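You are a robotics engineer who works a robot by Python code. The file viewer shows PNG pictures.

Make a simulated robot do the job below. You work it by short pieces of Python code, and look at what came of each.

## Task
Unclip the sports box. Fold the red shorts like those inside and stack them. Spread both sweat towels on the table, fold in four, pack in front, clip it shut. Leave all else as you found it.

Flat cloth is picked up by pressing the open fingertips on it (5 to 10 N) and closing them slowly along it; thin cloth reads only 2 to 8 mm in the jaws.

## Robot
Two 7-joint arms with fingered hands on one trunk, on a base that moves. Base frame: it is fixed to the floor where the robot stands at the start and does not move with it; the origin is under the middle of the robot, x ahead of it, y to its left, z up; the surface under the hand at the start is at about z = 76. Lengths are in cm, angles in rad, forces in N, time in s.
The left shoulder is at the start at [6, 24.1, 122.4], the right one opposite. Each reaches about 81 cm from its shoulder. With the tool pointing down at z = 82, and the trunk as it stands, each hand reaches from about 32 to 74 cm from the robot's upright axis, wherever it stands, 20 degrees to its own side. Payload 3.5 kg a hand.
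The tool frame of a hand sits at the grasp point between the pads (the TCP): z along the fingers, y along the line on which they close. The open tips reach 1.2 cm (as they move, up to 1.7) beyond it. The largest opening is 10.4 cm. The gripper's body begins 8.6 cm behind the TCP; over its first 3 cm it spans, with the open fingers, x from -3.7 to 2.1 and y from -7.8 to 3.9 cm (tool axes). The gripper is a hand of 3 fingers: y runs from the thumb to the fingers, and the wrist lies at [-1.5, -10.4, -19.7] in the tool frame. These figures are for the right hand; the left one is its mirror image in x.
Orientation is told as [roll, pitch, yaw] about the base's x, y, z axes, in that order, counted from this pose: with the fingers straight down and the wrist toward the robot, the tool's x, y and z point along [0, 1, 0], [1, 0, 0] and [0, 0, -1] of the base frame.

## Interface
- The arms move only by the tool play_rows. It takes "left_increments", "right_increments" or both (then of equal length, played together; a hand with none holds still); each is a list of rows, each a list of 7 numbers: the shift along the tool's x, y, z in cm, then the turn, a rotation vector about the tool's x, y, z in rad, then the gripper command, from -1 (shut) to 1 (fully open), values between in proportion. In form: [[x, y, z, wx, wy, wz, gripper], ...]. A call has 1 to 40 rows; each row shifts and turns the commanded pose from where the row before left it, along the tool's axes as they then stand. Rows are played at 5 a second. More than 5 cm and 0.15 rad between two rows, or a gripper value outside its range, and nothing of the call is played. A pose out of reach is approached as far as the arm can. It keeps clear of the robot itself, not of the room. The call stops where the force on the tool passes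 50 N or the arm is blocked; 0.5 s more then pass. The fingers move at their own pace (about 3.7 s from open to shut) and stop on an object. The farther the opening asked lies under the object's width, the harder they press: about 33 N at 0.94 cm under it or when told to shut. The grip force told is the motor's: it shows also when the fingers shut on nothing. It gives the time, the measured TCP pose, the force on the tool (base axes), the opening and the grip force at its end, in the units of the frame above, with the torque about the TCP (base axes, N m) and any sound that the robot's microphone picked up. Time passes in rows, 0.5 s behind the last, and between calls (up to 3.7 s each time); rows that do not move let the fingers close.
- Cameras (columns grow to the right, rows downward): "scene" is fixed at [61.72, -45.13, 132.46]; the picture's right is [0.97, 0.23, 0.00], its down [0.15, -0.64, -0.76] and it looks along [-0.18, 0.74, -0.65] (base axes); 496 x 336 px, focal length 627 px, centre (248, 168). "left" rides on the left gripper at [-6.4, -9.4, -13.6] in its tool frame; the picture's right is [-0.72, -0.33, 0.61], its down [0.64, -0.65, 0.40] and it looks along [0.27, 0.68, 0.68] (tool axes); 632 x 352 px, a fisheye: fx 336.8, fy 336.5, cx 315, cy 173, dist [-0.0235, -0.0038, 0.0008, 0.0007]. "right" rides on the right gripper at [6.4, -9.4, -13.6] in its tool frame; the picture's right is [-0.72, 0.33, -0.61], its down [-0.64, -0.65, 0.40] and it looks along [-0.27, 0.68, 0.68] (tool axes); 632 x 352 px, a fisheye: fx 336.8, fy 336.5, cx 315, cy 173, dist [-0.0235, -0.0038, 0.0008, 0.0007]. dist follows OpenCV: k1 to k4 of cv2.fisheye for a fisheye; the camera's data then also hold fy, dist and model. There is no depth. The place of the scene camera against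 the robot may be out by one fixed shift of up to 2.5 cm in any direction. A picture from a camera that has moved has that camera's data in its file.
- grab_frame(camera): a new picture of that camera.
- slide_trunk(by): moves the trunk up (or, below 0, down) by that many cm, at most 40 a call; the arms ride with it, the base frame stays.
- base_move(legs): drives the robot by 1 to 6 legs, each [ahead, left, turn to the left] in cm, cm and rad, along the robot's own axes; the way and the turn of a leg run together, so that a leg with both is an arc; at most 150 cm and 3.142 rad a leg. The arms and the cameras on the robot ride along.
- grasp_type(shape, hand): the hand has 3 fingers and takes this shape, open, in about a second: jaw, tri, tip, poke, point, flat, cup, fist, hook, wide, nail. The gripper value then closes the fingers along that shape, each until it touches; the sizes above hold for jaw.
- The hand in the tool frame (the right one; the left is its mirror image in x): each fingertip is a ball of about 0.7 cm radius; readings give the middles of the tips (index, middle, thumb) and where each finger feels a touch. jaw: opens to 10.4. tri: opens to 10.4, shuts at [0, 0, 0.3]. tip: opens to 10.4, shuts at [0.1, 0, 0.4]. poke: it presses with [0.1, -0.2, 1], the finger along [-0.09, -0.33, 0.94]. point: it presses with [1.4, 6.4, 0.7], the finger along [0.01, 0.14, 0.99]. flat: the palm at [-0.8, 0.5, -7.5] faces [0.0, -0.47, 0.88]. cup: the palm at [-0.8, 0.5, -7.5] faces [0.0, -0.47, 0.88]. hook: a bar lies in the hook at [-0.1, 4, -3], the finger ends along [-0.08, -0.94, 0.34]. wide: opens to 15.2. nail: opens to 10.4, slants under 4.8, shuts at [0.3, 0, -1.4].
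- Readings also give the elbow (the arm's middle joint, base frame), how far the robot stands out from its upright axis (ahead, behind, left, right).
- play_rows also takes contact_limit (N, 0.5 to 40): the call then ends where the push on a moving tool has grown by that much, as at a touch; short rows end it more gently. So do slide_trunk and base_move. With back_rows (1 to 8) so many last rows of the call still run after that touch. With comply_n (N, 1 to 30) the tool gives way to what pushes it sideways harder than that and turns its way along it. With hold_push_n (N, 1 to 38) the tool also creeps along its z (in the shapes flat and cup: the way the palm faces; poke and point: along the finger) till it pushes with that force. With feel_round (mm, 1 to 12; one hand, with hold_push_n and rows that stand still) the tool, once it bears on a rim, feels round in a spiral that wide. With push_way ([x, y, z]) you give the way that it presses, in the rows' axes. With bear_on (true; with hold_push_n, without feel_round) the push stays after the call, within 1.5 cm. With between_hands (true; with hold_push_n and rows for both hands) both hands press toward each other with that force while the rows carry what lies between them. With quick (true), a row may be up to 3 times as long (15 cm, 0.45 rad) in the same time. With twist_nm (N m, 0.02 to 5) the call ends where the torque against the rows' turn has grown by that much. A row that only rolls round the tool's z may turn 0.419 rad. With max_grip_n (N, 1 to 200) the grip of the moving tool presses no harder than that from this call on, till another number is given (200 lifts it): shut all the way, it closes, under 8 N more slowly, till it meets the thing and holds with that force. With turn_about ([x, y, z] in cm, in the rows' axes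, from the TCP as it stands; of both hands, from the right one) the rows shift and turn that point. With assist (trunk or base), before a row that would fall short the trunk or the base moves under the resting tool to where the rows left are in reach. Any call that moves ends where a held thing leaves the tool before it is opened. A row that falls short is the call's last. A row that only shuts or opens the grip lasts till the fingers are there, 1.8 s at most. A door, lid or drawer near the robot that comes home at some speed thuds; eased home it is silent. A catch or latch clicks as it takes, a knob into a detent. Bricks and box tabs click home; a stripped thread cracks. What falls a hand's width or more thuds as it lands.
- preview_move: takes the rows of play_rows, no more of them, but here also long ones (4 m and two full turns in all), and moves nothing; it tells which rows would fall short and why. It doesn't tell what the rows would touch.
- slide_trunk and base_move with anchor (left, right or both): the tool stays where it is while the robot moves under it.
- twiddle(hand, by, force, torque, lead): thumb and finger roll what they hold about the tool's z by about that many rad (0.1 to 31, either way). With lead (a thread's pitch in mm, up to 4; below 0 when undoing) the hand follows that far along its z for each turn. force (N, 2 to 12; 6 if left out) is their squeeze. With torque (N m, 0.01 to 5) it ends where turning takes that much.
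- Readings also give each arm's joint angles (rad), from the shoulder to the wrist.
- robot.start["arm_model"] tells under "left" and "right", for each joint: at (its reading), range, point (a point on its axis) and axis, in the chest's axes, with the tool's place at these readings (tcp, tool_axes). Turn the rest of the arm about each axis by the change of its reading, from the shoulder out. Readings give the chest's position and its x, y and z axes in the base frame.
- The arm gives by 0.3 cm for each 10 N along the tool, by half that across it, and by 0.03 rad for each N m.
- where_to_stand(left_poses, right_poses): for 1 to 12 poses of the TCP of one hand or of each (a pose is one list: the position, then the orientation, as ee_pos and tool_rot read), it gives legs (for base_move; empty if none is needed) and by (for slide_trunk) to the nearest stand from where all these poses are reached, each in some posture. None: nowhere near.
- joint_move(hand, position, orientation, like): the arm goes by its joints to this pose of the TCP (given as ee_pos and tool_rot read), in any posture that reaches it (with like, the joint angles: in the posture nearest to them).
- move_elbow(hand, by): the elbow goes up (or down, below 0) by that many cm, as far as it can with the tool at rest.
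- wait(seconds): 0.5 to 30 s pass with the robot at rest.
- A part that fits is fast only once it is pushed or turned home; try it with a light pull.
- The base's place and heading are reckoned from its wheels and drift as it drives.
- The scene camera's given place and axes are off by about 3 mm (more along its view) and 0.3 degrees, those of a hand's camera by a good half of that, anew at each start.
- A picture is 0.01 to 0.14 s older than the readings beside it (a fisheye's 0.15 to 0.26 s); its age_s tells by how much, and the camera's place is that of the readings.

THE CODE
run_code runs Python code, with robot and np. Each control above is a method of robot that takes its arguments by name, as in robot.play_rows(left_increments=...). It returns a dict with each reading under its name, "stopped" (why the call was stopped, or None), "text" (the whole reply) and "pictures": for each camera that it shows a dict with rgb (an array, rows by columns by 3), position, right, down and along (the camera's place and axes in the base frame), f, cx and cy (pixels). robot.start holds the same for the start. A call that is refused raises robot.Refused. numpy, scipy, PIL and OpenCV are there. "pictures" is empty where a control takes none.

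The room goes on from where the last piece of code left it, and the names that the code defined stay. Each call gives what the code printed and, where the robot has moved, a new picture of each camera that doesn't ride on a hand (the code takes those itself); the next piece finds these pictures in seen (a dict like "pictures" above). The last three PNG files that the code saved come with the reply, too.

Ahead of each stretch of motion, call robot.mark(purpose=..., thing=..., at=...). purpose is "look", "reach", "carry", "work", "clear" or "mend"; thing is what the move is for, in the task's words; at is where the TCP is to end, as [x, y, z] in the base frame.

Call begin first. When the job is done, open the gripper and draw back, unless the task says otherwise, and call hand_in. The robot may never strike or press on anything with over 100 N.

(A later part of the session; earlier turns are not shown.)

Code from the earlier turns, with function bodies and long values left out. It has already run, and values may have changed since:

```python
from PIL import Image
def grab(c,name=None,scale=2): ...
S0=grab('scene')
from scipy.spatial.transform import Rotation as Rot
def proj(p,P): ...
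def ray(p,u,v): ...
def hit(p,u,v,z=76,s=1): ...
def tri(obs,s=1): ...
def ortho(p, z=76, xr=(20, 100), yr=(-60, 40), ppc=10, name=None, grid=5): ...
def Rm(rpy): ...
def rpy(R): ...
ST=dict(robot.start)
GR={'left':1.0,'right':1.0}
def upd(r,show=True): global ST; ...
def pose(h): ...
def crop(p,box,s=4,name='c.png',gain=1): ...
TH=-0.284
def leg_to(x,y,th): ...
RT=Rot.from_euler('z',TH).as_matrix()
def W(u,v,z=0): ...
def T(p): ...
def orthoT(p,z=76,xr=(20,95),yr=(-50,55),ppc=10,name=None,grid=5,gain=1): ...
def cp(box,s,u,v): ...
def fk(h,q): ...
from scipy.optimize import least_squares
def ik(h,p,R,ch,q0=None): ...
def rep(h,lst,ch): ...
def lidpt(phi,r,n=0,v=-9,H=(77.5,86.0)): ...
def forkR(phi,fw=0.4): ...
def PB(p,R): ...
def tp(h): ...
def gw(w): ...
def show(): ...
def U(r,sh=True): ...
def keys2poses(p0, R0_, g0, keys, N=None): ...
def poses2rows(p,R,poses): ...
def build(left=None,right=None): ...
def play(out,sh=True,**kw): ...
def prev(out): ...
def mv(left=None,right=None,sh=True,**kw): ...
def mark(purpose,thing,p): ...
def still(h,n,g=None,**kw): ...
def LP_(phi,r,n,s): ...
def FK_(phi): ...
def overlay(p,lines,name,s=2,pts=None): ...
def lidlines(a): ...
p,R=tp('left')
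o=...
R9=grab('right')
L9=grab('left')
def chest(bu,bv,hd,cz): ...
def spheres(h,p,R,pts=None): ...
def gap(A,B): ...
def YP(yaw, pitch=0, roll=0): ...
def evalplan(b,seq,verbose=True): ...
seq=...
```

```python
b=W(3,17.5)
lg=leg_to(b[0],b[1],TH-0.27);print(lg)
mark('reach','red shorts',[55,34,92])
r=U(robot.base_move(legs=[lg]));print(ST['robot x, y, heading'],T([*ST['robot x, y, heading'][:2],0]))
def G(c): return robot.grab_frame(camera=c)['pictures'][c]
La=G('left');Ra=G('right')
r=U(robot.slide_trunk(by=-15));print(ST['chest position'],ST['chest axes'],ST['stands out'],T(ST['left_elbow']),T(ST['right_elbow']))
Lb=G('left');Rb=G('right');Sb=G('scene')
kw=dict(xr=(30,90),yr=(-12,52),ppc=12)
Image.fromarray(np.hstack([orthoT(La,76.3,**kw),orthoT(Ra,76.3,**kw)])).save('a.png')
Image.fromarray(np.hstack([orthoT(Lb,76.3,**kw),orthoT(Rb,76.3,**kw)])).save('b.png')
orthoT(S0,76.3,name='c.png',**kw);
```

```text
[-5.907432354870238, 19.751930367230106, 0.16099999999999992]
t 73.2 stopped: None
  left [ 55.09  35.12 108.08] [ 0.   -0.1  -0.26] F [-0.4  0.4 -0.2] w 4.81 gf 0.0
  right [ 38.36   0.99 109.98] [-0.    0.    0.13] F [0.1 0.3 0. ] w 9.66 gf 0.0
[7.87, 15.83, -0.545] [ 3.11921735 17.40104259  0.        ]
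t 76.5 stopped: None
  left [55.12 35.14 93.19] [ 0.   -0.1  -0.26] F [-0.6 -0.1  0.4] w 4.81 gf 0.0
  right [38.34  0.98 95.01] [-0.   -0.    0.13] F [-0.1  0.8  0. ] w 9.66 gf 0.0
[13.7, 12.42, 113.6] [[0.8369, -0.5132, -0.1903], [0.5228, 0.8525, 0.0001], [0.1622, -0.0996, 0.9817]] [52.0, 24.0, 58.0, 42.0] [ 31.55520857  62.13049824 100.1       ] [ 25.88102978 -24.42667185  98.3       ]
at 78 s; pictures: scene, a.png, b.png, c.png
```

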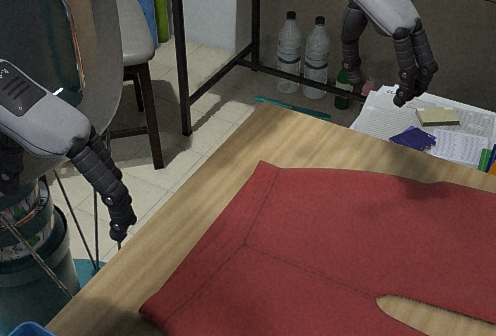

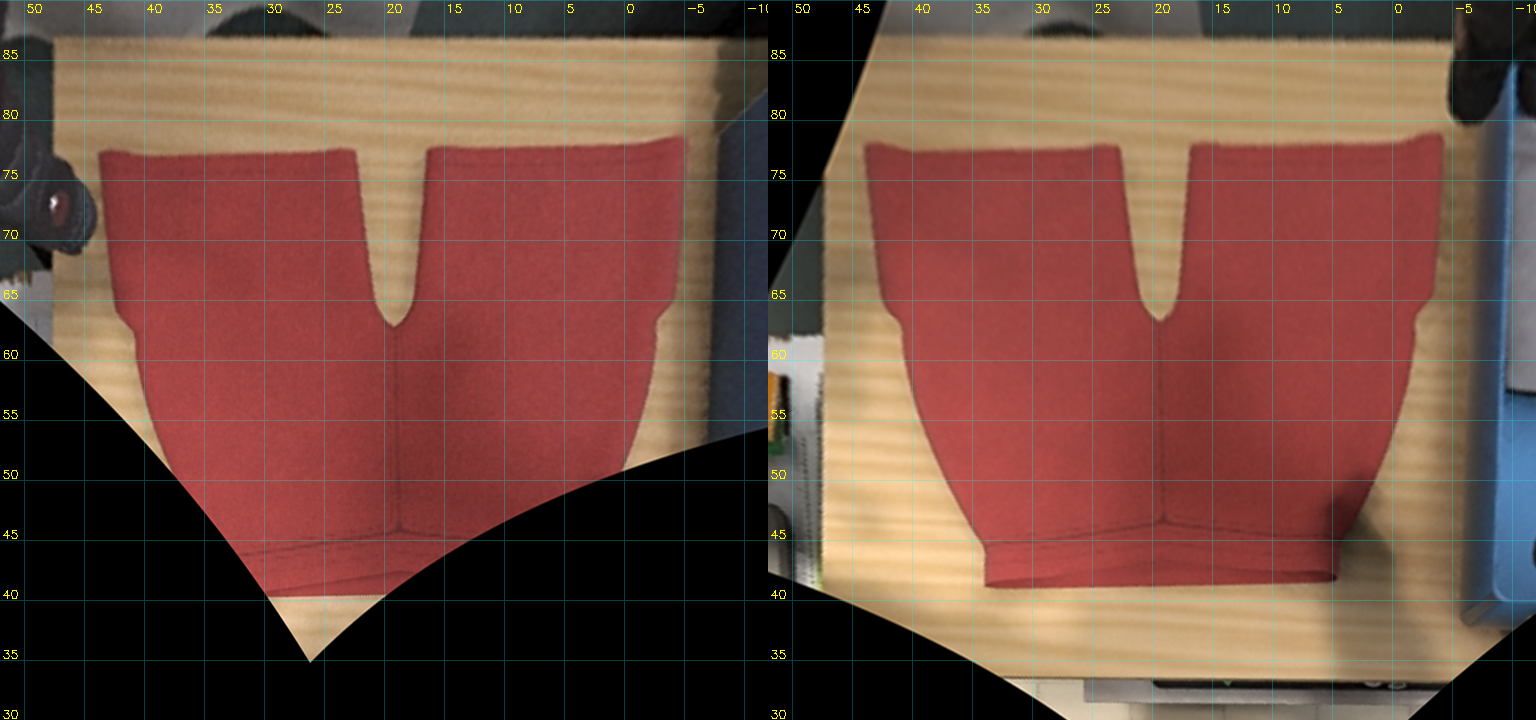

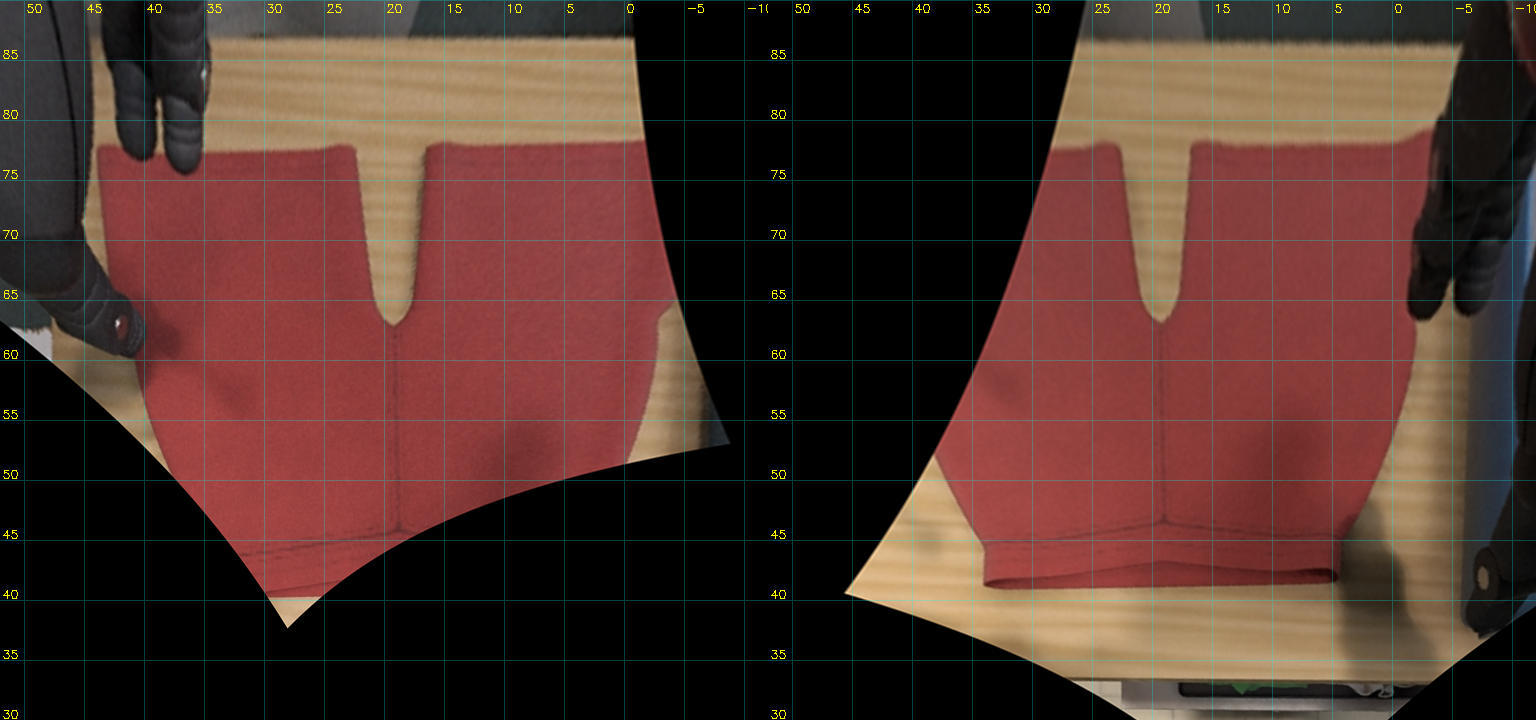

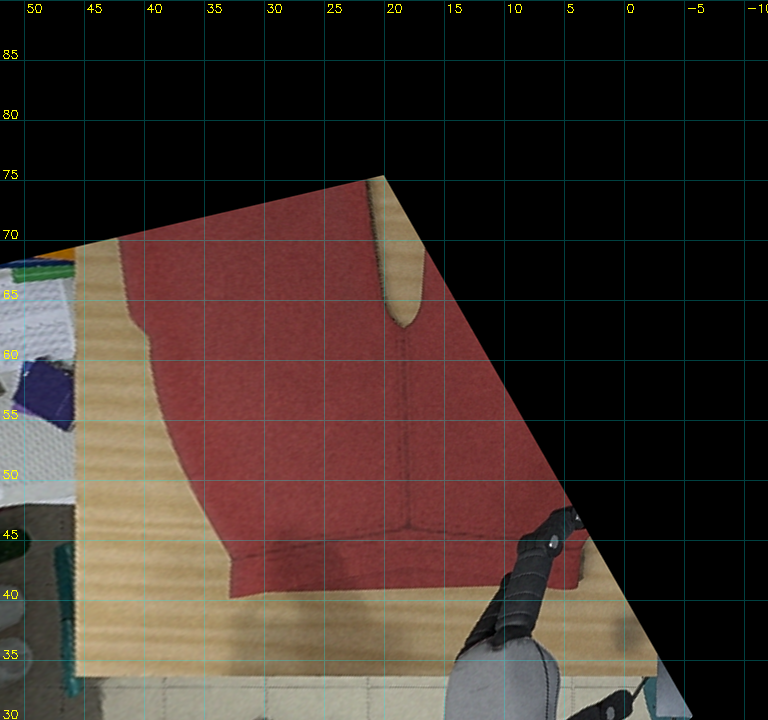

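```python
def pv(left=None,right=None):
    out={}
    for h,k in (('left',left),('right',right)):
        if k:
            p,R=tp(h);out[h]=poses2rows(p,R,[(np.array(q,float),Rm(S) if np.ndim(S)==1 else S,GR[h]) for q,S in k])
    r=robot.preview_move(**{h+'_increments':v for h,v in out.items()});print('\n'.join(l for l in r['text'].split('\n') if 'fingertips' not in l));return r
def chnow():
    return RT.T@np.array(ST['chest position']),RT.T@np.array(ST['chest axes']).T
Lk=[([74.3,41.9,80],[0,0,0]),([74.3,41.9,77.2],[0,0,0]),([72.3,41.9,77.2],[0,0,0]),([72,36,90],[0,-.15,-.1]),([72,19.4,97],[0,-.3,-.2]),([72,4,91],[0,-.4,-.3]),([72.5,-3,79],[0,-.45,-.4])]
Rk=[([43,31.8,80],[0,0,1.5]),([43,31.8,77.2],[0,0,1.5]),([43,30,77.2],[0,0,1.5]),([43,27.5,84],[0,0,1.5]),([43,19,87],[0,-.2,1.5]),([43,12,84.5],[0,-.4,1.5]),([43.5,8,78.5],[0,-.5,1.5])]
pv(Lk,Rk)
_chest=chest
def evalnow(Lk,Rk):
    global chest
    c=chnow();chest=lambda *a:c
    try: return evalplan((0,),[(str(i),(a[0],Rm(a[1]) if np.ndim(a[1])==1 else a[1]),(b[0],Rm(b[1]) if np.ndim(b[1])==1 else b[1])) for i,(a,b) in enumerate(zip(Lk,Rk))])
    finally: chest=_chest
evalnow(Lk,Rk);
```

```text
every row is in reach
   0 err 0.0 0.0 d 48 50 gap 12.9 elL [38. 53. 96.] elR [29. -2. 96.] [ 0.8  0.7 -0.4  1.4  0.6 -1.2  0.5] [ 1.  -0.3 -1.2  1.3  1.  -1.2 -0.4]
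   1 err 0.0 0.0 d 49 51 gap 13.1 elL [38. 53. 95.] elR [28. -2. 95.] [ 0.8  0.7 -0.4  1.3  0.6 -1.1  0.5] [ 1.  -0.3 -1.3  1.2  1.  -1.2 -0.5]
   2 err 0.0 0.0 d 47 50 gap 14.6 elL [36. 54. 95.] elR [28. -4. 94.] [ 0.7  0.8 -0.4  1.5  0.5 -1.1  0.5] [ 1.  -0.3 -1.3  1.3  1.  -1.2 -0.5]
   3 err 0.0 0.0 d 41 47 gap 12.5 elL [38. 54. 97.] elR [30. -6. 96.] [ 0.8  0.8 -0.4  1.8  0.5 -1.4  0.6] [ 1.1 -0.2 -1.2  1.5  1.  -1.3 -0.4]
   4 err 0.0 0.0 d 42 41 gap 10.7 elL [43. 43. 98.] elR [ 27. -15.  93.] [ 1.1  0.4 -0.6  1.8  0.3 -1.5  0.7] [ 1.   0.1 -1.   1.8  1.2 -1.3 -0.5]
   5 err 0.0 0.0 d 48 41 gap 7.9 elL [43. 33. 96.] elR [ 21. -20.  90.] [ 1.1  0.1 -0.8  1.4  0.  -1.2  0.8] [ 0.8  0.3 -0.8  1.8  1.5 -1.2 -0.8]
   6 err 0.0 0.0 d 55 45 gap 5.4 elL [40. 28. 95.] elR [ 18. -20.  89.] [ 1.1 -0.1 -0.9  0.9 -0.2 -0.7  1. ] [ 0.7  0.4 -0.7  1.6  1.6 -1.2 -1.2]
at 80 s; pictures: scene
```

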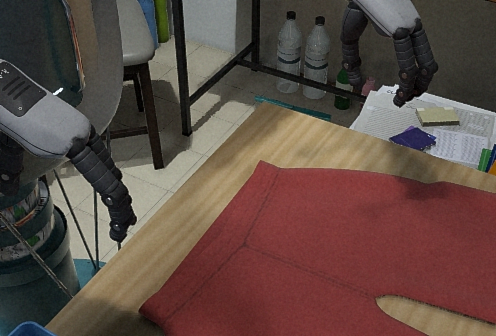

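```python
mark('reach','red shorts',[74.2,41.9,79])
o=build(left=[(8,[72,41.3,85],[0,0,-.03],gw(4.4)),(14,[74.2,41.9,79.2],[0,0,0],None)],right=[(8,[42.5,28,86],[0,0,1.15],gw(3.8)),(14,[43,31.7,79.2],[0,0.03,1.53],None)])
r=play(o,max_grip_n=200)
print(T(ST['left_elbow']),T(ST['right_elbow']),ST['left_fingertips'],ST['right_fingertips'])
Lc=G('left');Rc=G('right')
def tips(h):
    p,R=tp(h);return np.array([p+R@np.array(t) for t in ST[h+'_fingertips']])
def foot(h,z=76.4):
    t=tips(h);t[:,2]=z;return t
overlay(Lc,[],'a.png',pts=foot('left'));overlay(Rc,[],'b.png',pts=foot('right'))
```

```text
t 84.4 stopped: None
  left [74.17 41.91 79.1 ] [ 0.  0. -0.] F [-0.6  0.7  0.3] w 4.37 gf 0.0
  right [43.02 31.65 79.17] [0.   0.03 1.53] F [-0.2  0.  -0.2] w 3.74 gf 0.1
  | left joints allow a turn about the tool's z of: [1.222, -1.571]
  | right joints allow a turn about the tool's z of: [1.222, -0.349]
[37.77302275 53.31977825 95.8       ] [ 32.67278252  -3.79727306 100.9       ] [[-0.62, 2.84, 0.38], [1.03, 2.94, 0.36], [0.02, -3.01, 0.27]] [[0.56, 2.56, 0.43], [-1.11, 2.62, 0.36], [-0.03, -2.62, 0.26]]
at 84 s; pictures: scene, a.png, b.png
```

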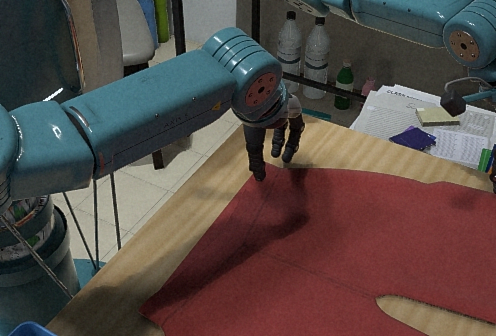

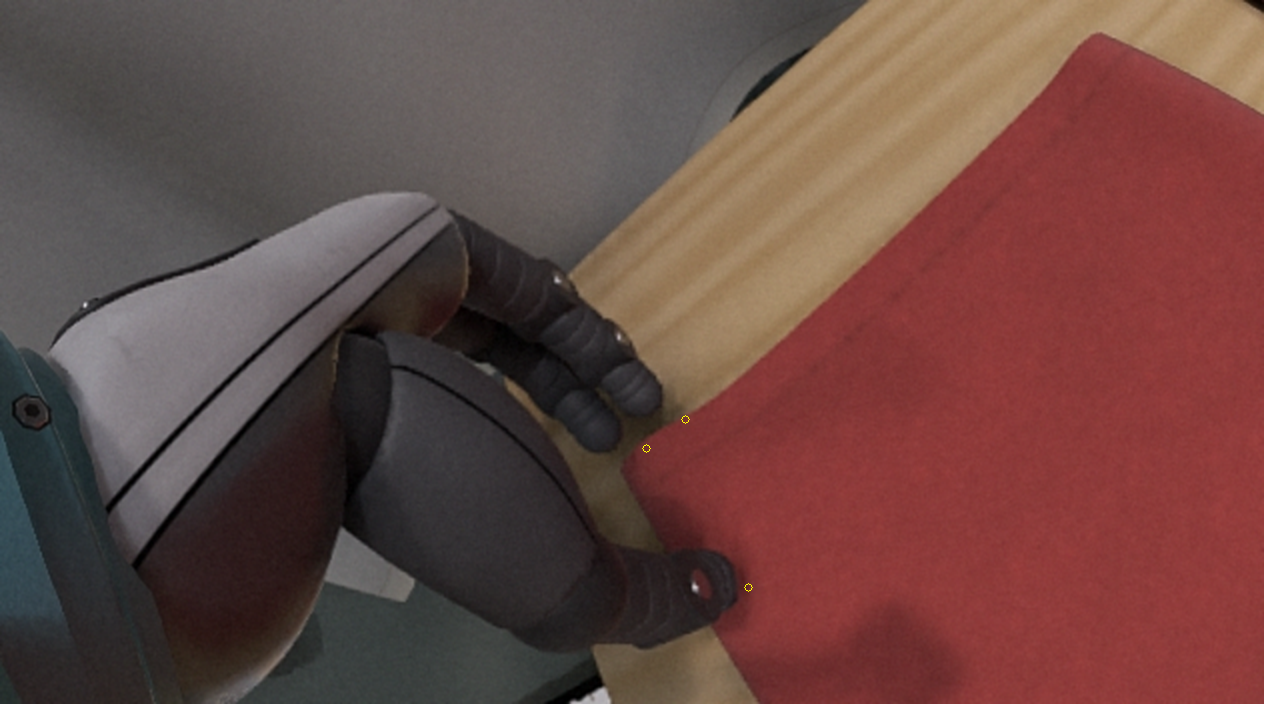

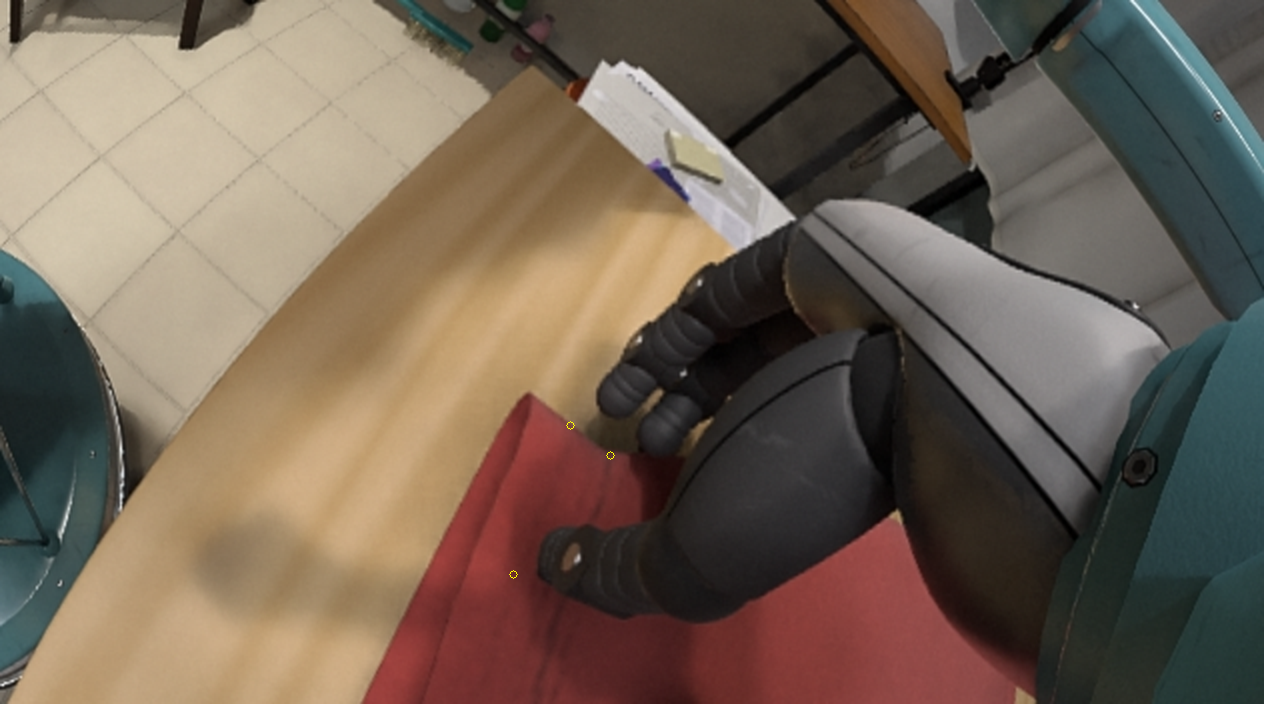

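```python
def press(hs,n=7,dz=1.2,k=3,w=3):
    return play({h:[[0,0,dz/k,0,0,0,GR[h]]]*k+[[0,0,0,0,0,0,GR[h]]]*w for h in hs},hold_push_n=n)
def pinch(fix,n=7,rows=10,**kw):
    # fix: {hand: f}; f=-1 keeps the thumb still, +1 the fingers, 0 closes on the middle
    o={}
    for h,f in fix.items():
        w0=(GR[h]+1)*5.2;o[h]=[]
        for i in range(1,rows+1):
            o[h].append([0,f*(w0-0.4)/2/rows,0,0,0,0,gw(w0*(1-i/rows))])
        o[h]+=[[0,0,0,0,0,0,-1]]*2
    return play(o,hold_push_n=n,**kw)
mark('work','red shorts',[72.2,41.9,77.3])
r=press(('left','right'))
r=pinch({'left':-1,'right':-1})
print(ST['left_fingertips'],ST['right_fingertips'])
Lc=grab('left');Rc=grab('right')
```

```text
t 86.2 stopped: None
  left [74.25 41.9  77.36] [ 0.  0. -0.] F [-0.6 -0.4  8.9] w 4.37 gf 0.0
  right [43.04 31.7  77.33] [-0.    0.02  1.53] F [ 1.1 -0.1  7.8] w 3.89 gf 0.0
  | left_mean force: [-0.6, 0.24, 7.46]
  | right_mean force: [0.67, -0.25, 7.9]
  | left joints allow a turn about the tool's z of: [1.047, -1.571]
  | right joints allow a turn about the tool's z of: [1.222, -0.349]
t 88.9 stopped: None
  left [72.31 41.99 77.25] [-0.   -0.01 -0.  ] F [0.2 1.7 8. ] w 0.7 gf 33.5
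  right [42.88 30.08 77.27] [0.   0.02 1.53] F [0.4 2.6 7.3] w 0.67 gf 33.1
  | left_mean force: [1.03, -0.15, 7.69]
  | right_mean force: [0.77, 2.66, 7.86]
  | left joints allow a turn about the tool's z of: [1.396, -1.745]
  | right joints allow a turn about the tool's z of: [1.396, -0.349]
[[-0.73, 1.02, 0.22], [1.15, 0.88, 0.17], [-0.28, -0.3, 0.03]] [[0.64, 1.1, 0.46], [-1.15, 0.91, 0.2], [0.27, -0.4, 0.0]]
at 89 s; pictures: scene, left.png, right.png
```

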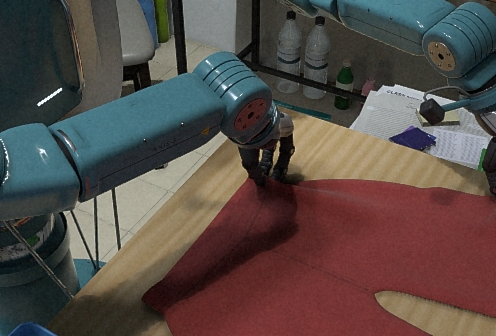

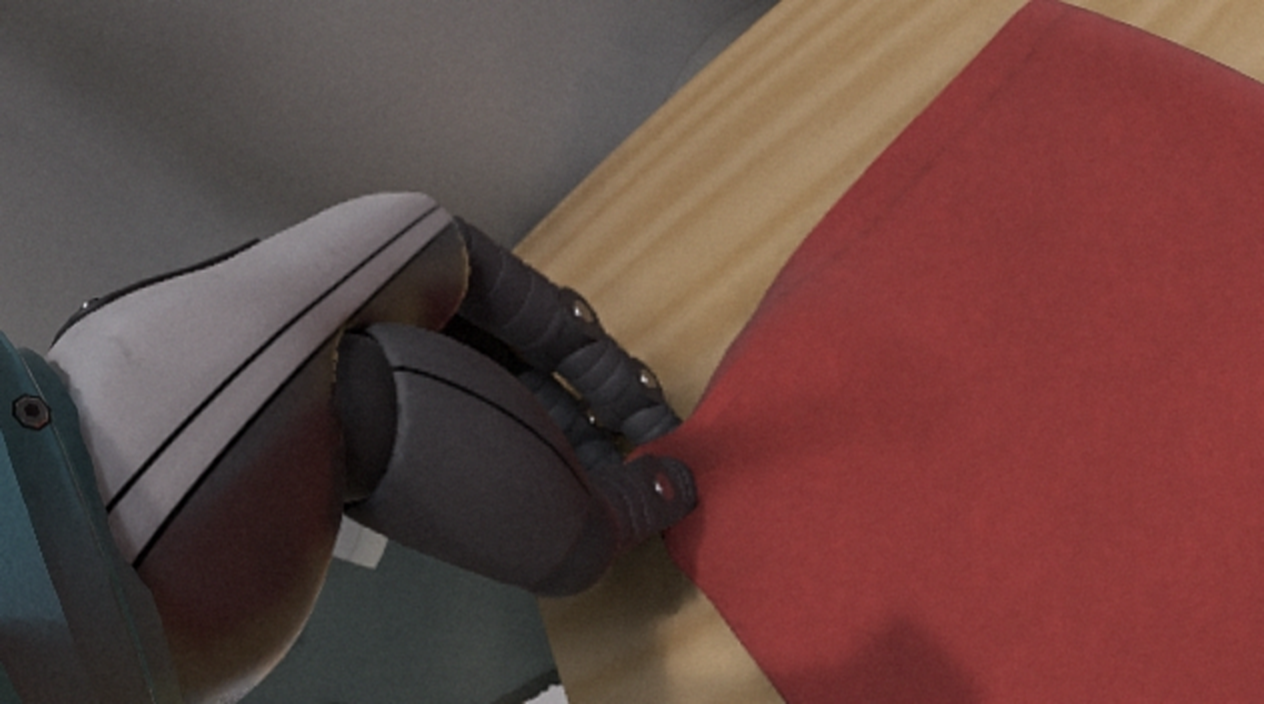

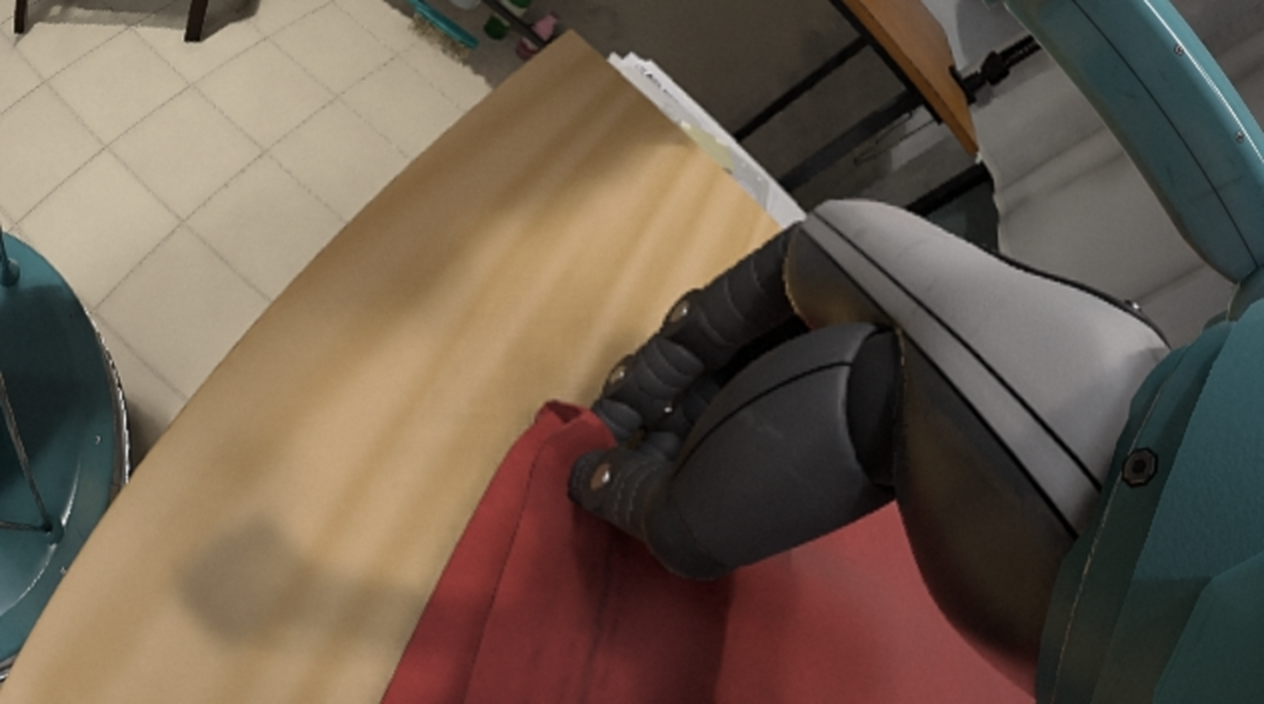

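```python
# correspondences read from the top-down views: scene (z=76.3) vs hand cameras
sc=np.array([[33.6,45.8],[62.7,18.3],[46.1,17.9],[40.3,32.9],[64,41.3],[33.6,0]]);hc=np.array([[33.4,47.5],[63.0,19.3],[46.2,19.0],[40.8,33.9],[64.2,42.4],[33.4,0.6]])
uv=proj(S0,np.array([W(a,b,76.3) for a,b in sc]))
def res(d):
    q=dict(S0);q['position']=S0['position']+d
    return (np.array([T(hit(q,u,v,76.3))[:2] for u,v in uv])-hc).ravel()
s=least_squares(res,np.zeros(3));print(s.x,s.fun.round(2));SOFF=s.x
def GS():
    p=dict(G('scene'));p['position']=p['position']+SOFF;return p
Sc=GS()
kw=dict(xr=(30,90),yr=(-12,52),ppc=12)
Image.fromarray(np.hstack([orthoT(Sc,76.3,**kw),orthoT(Lc,76.3,**kw)])).save('a.png')
```

```text
[0.56102515 0.16766306 0.81923425] [ 0.12 -0.33  0.05 -0.03  0.01 -0.14 -0.48  0.18  0.17  0.2   0.13  0.1 ]
at 89 s; pictures: a.png
```

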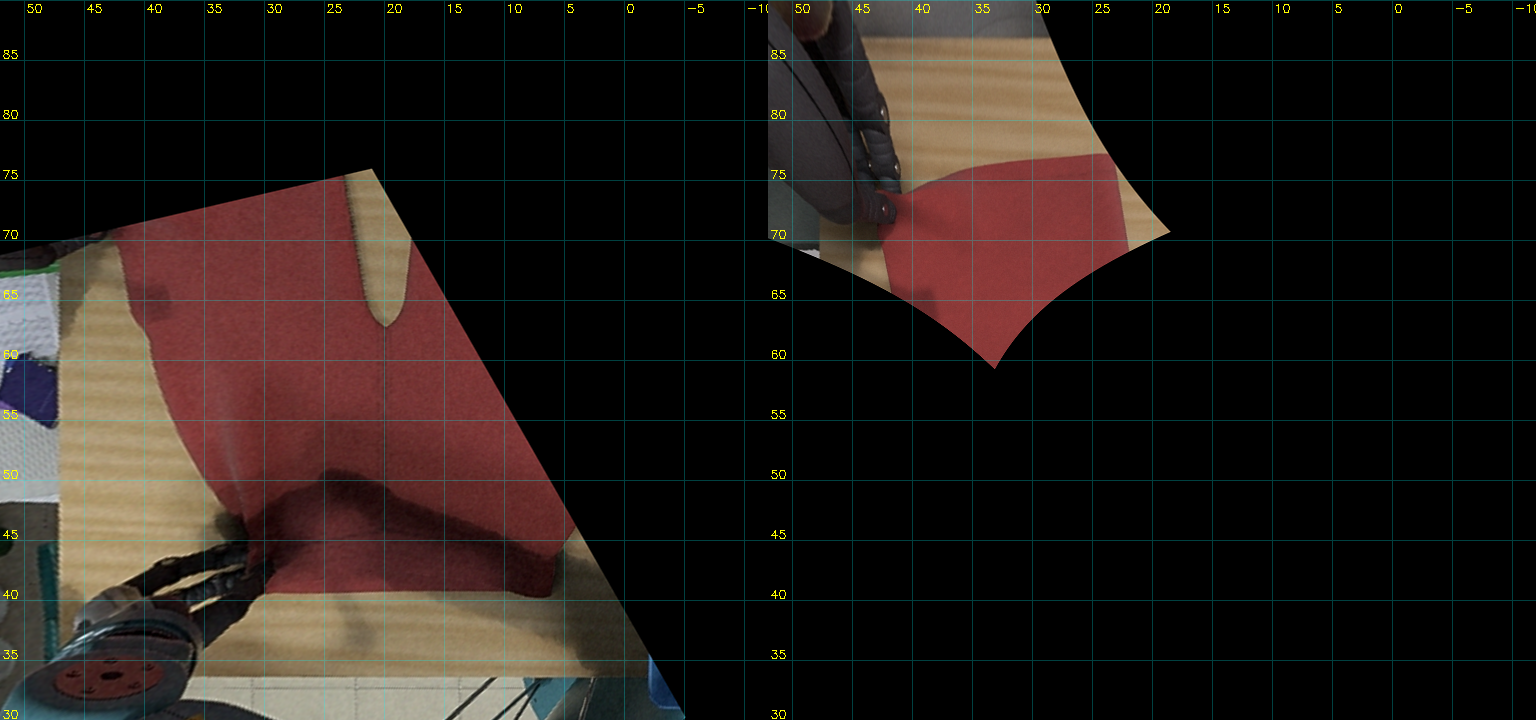

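```python
mark('work','red shorts',[72.5,19.9,97])
o=build(left=[(4,[72.3,40.6,82.5],[0,-.03,-.02],None),(9,[72.4,32,92.5],[0,-.15,-.1],None),(14,[72.5,19.9,96.8],[0,-.28,-.2],None)],
        right=[(4,[42.9,29.5,79.9],[0,0,1.53],None),(9,[43,25.6,84.4],[0,-.08,1.53],None),(14,[43,20.3,86.3],[0,-.2,1.53],None)])
r=play(o)
print(T(ST['left_elbow']),T(ST['right_elbow']))
Lc=grab('left');Rc=grab('right')
```

```text
t 92.4 stopped: None
  left [72.53 19.82 96.26] [-0.   -0.27 -0.2 ] F [-1.7 -0.1 -0.9] w 0.44 gf 33.1
  right [43.07 20.23 85.97] [-0.   -0.19  1.53] F [0.5 0.6 0. ] w 0.3 gf 32.9
  | left joints allow a turn about the tool's z of: [2.094, -1.92]
  | right joints allow a turn about the tool's z of: [2.967, -1.222]
[43.59907495 43.35297757 97.8       ] [ 31.06783879 -18.64160381 101.4       ]
at 93 s; pictures: scene, left.png, right.png
```

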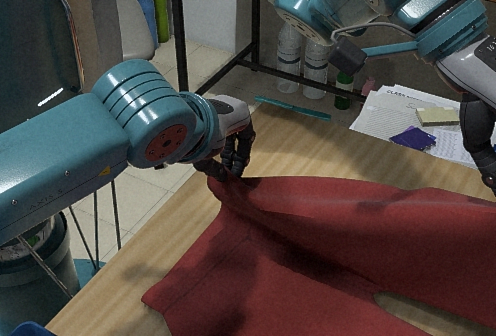

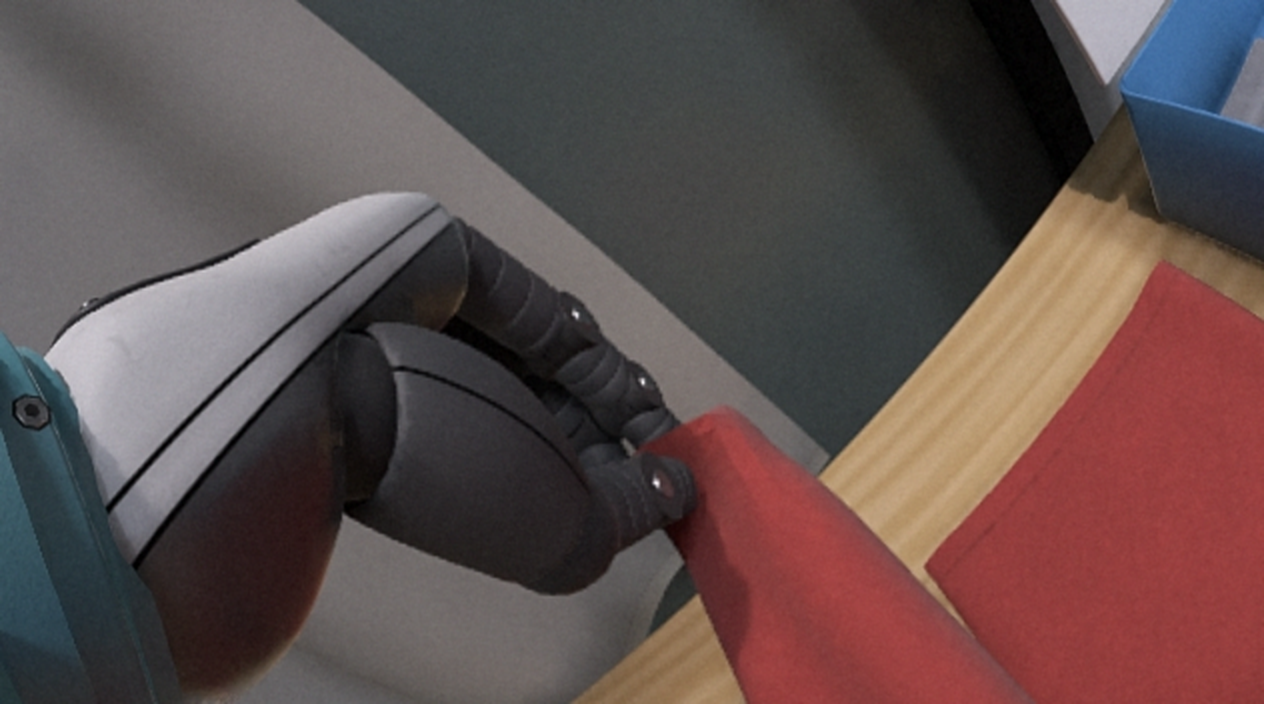

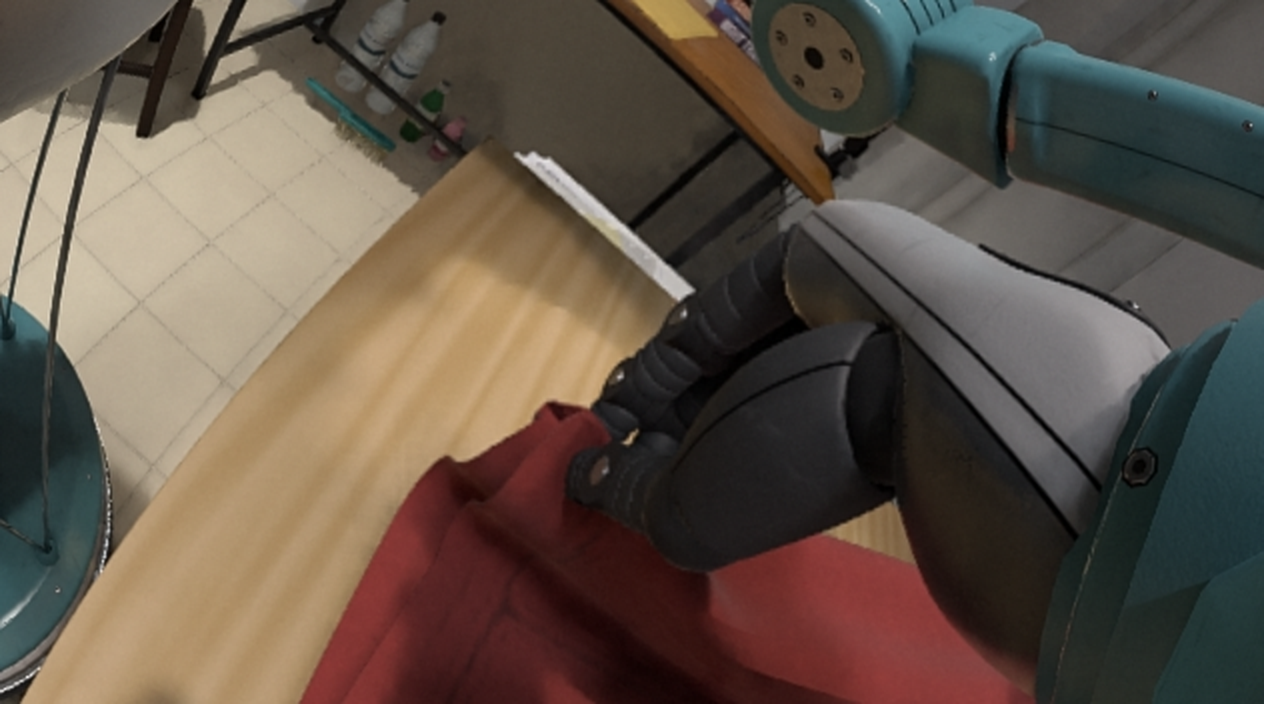

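```python
print(T(hit(Lc,1163,260,76.8,2)),T(hit(Lc,927,567,76.8,2)),T(hit(Lc,1165,220,76.1,2)))
mark('work','red shorts',[72.8,-2.3,79.8])
o=build(left=[(6,[72.6,7.5,92],[0,-.37,-.3],None),(11,[72.8,0,84],[0,-.42,-.38],None),(14,[72.9,-2.3,80],[0,-.42,-.4],None)],
        right=[(6,[43.1,13.8,84.3],[0,-.35,1.53],None),(11,[43.3,9.6,81],[0,-.47,1.53],None),(14,[43.4,8.4,79.3],[0,-.5,1.53],None)])
prev(o);r=play(o)
print(T(ST['left_elbow']),T(ST['right_elbow']))
Lc=grab('left');Rc=grab('right');Sc=GS()
orthoT(Sc,77,name='a.png',**kw);
```

```text
[76.3269922  -4.39638469 76.8       ] [76.13162739 16.8382227  76.8       ] [78.09563315 -7.64001835 76.1       ]
PREVIEW 14 every row is in reach
left fingertips at the last pose, as now bent (base frame): [[69.7, -23.9, 80.0], [70.4, -22.3, 80.0], [68.8, -22.7, 79.8]]
right fingertips at the last pose, as now bent (base frame): [[43.8, -2.7, 79.4], [45.1, -3.6, 79.4], [43.5, -4.3, 79.0]]
t 96.6 stopped: None
  left [72.83 -2.38 79.99] [ 0.   -0.42 -0.4 ] F [-2.4  0.3  1. ] w 0.44 gf 32.6
  right [43.43  8.29 79.34] [ 0.01 -0.5   1.53] F [ 1.6 -0.4  0.3] w 0.15 gf 32.7
  | left joints allow a turn about the tool's z of: [0.524, -0.698]
  | right joints allow a turn about the tool's z of: [0.524, -1.396]
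[40.7861609 28.3643981 96.1      ] [ 21.20533212 -25.89563457  94.7       ]
at 97 s; pictures: scene, left.png, right.png, a.png
```

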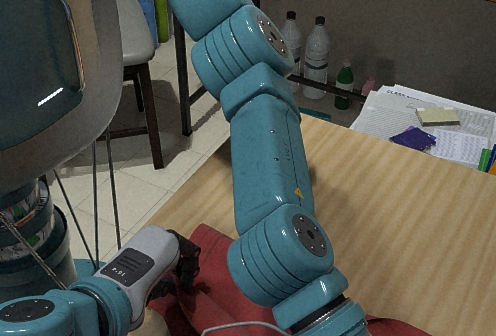

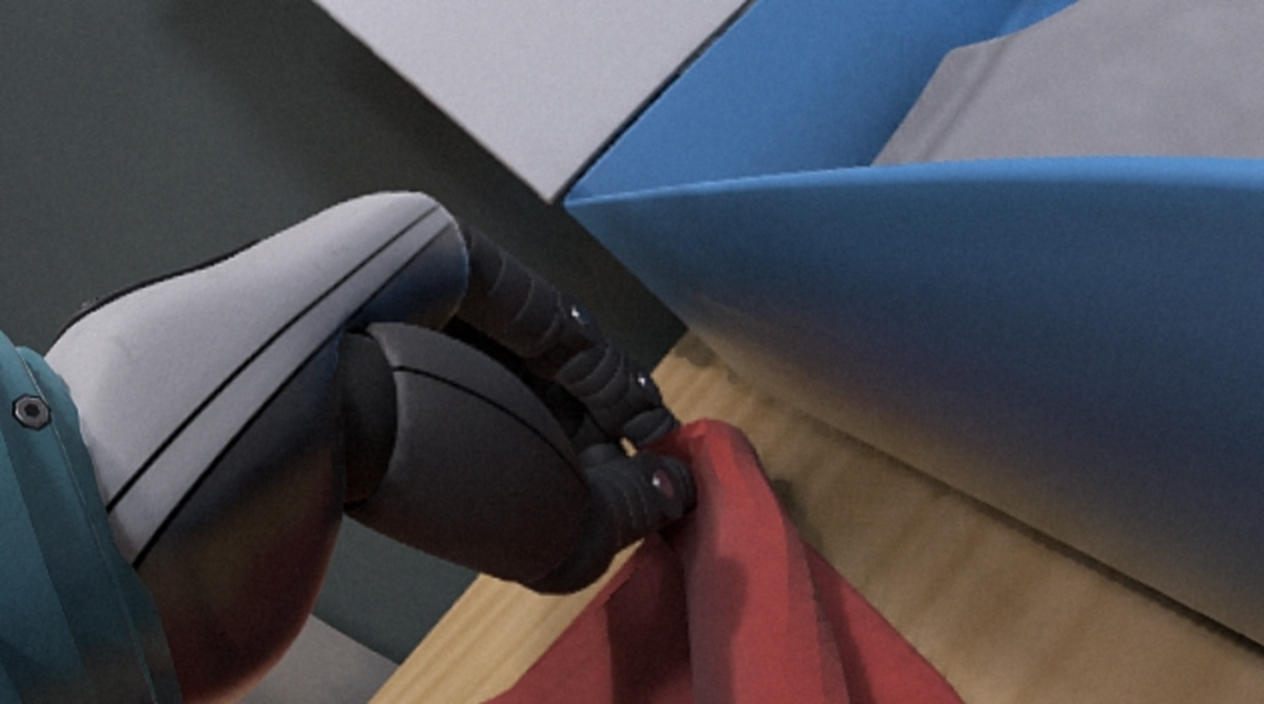

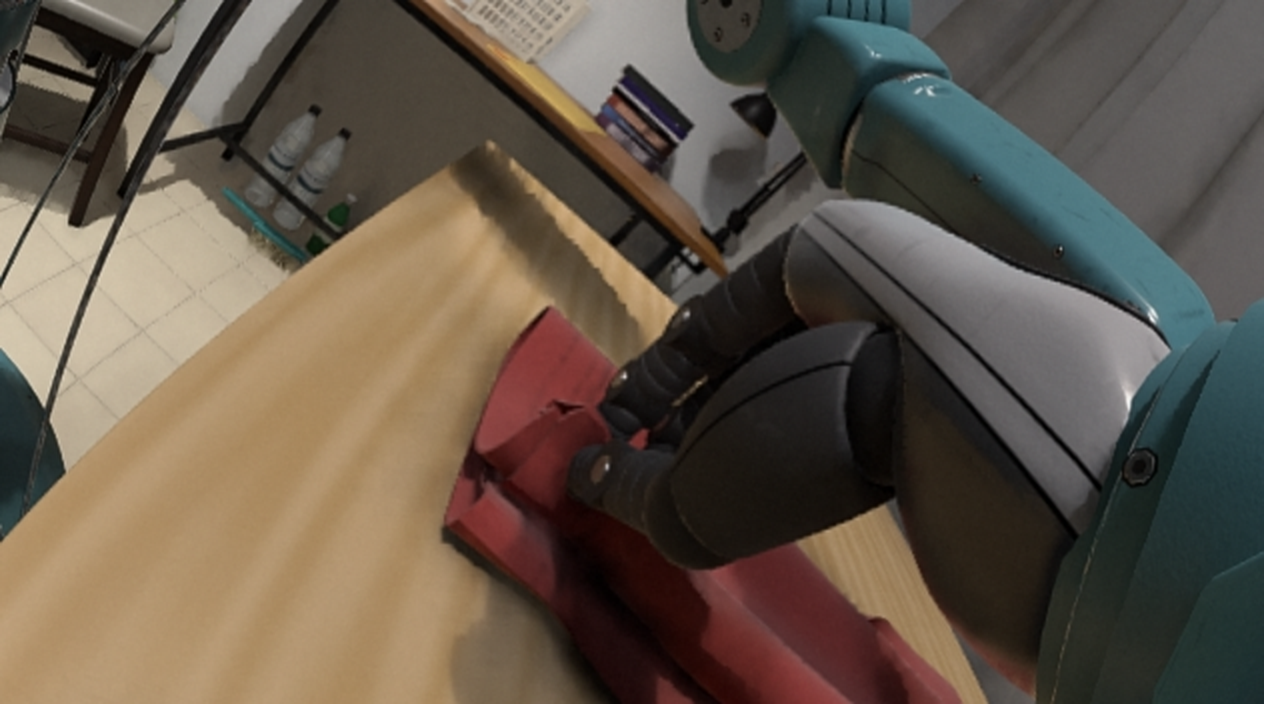

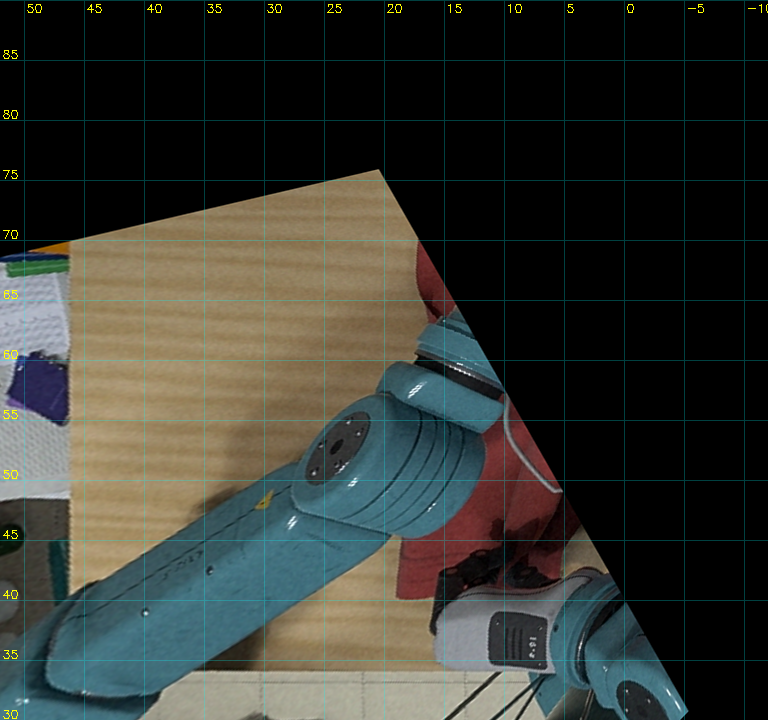

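```python
print('waist R corner',T(hit(Rc,447,525,77,2)),'fold corner',T(hit(Rc,549,306,77.8,2)),T(tri([(Rc,549,306),(Sc,2*201,2*224)],2)[0]))
crop(Rc,(200,130,500,352),4,'a.png',gain=1.5);crop(Lc,(220,170,500,352),4,'b.png',gain=1.5);crop(Sc,(130,190,450,336),4,'c.png',gain=1.7)
```

```text
waist R corner [40.5436977   5.92557808 77.        ] fold corner [41.62817233 20.82072356 77.8       ] [41.08481432 17.41965935 78.83      ]
at 97 s; pictures: a.png, b.png, c.png
```

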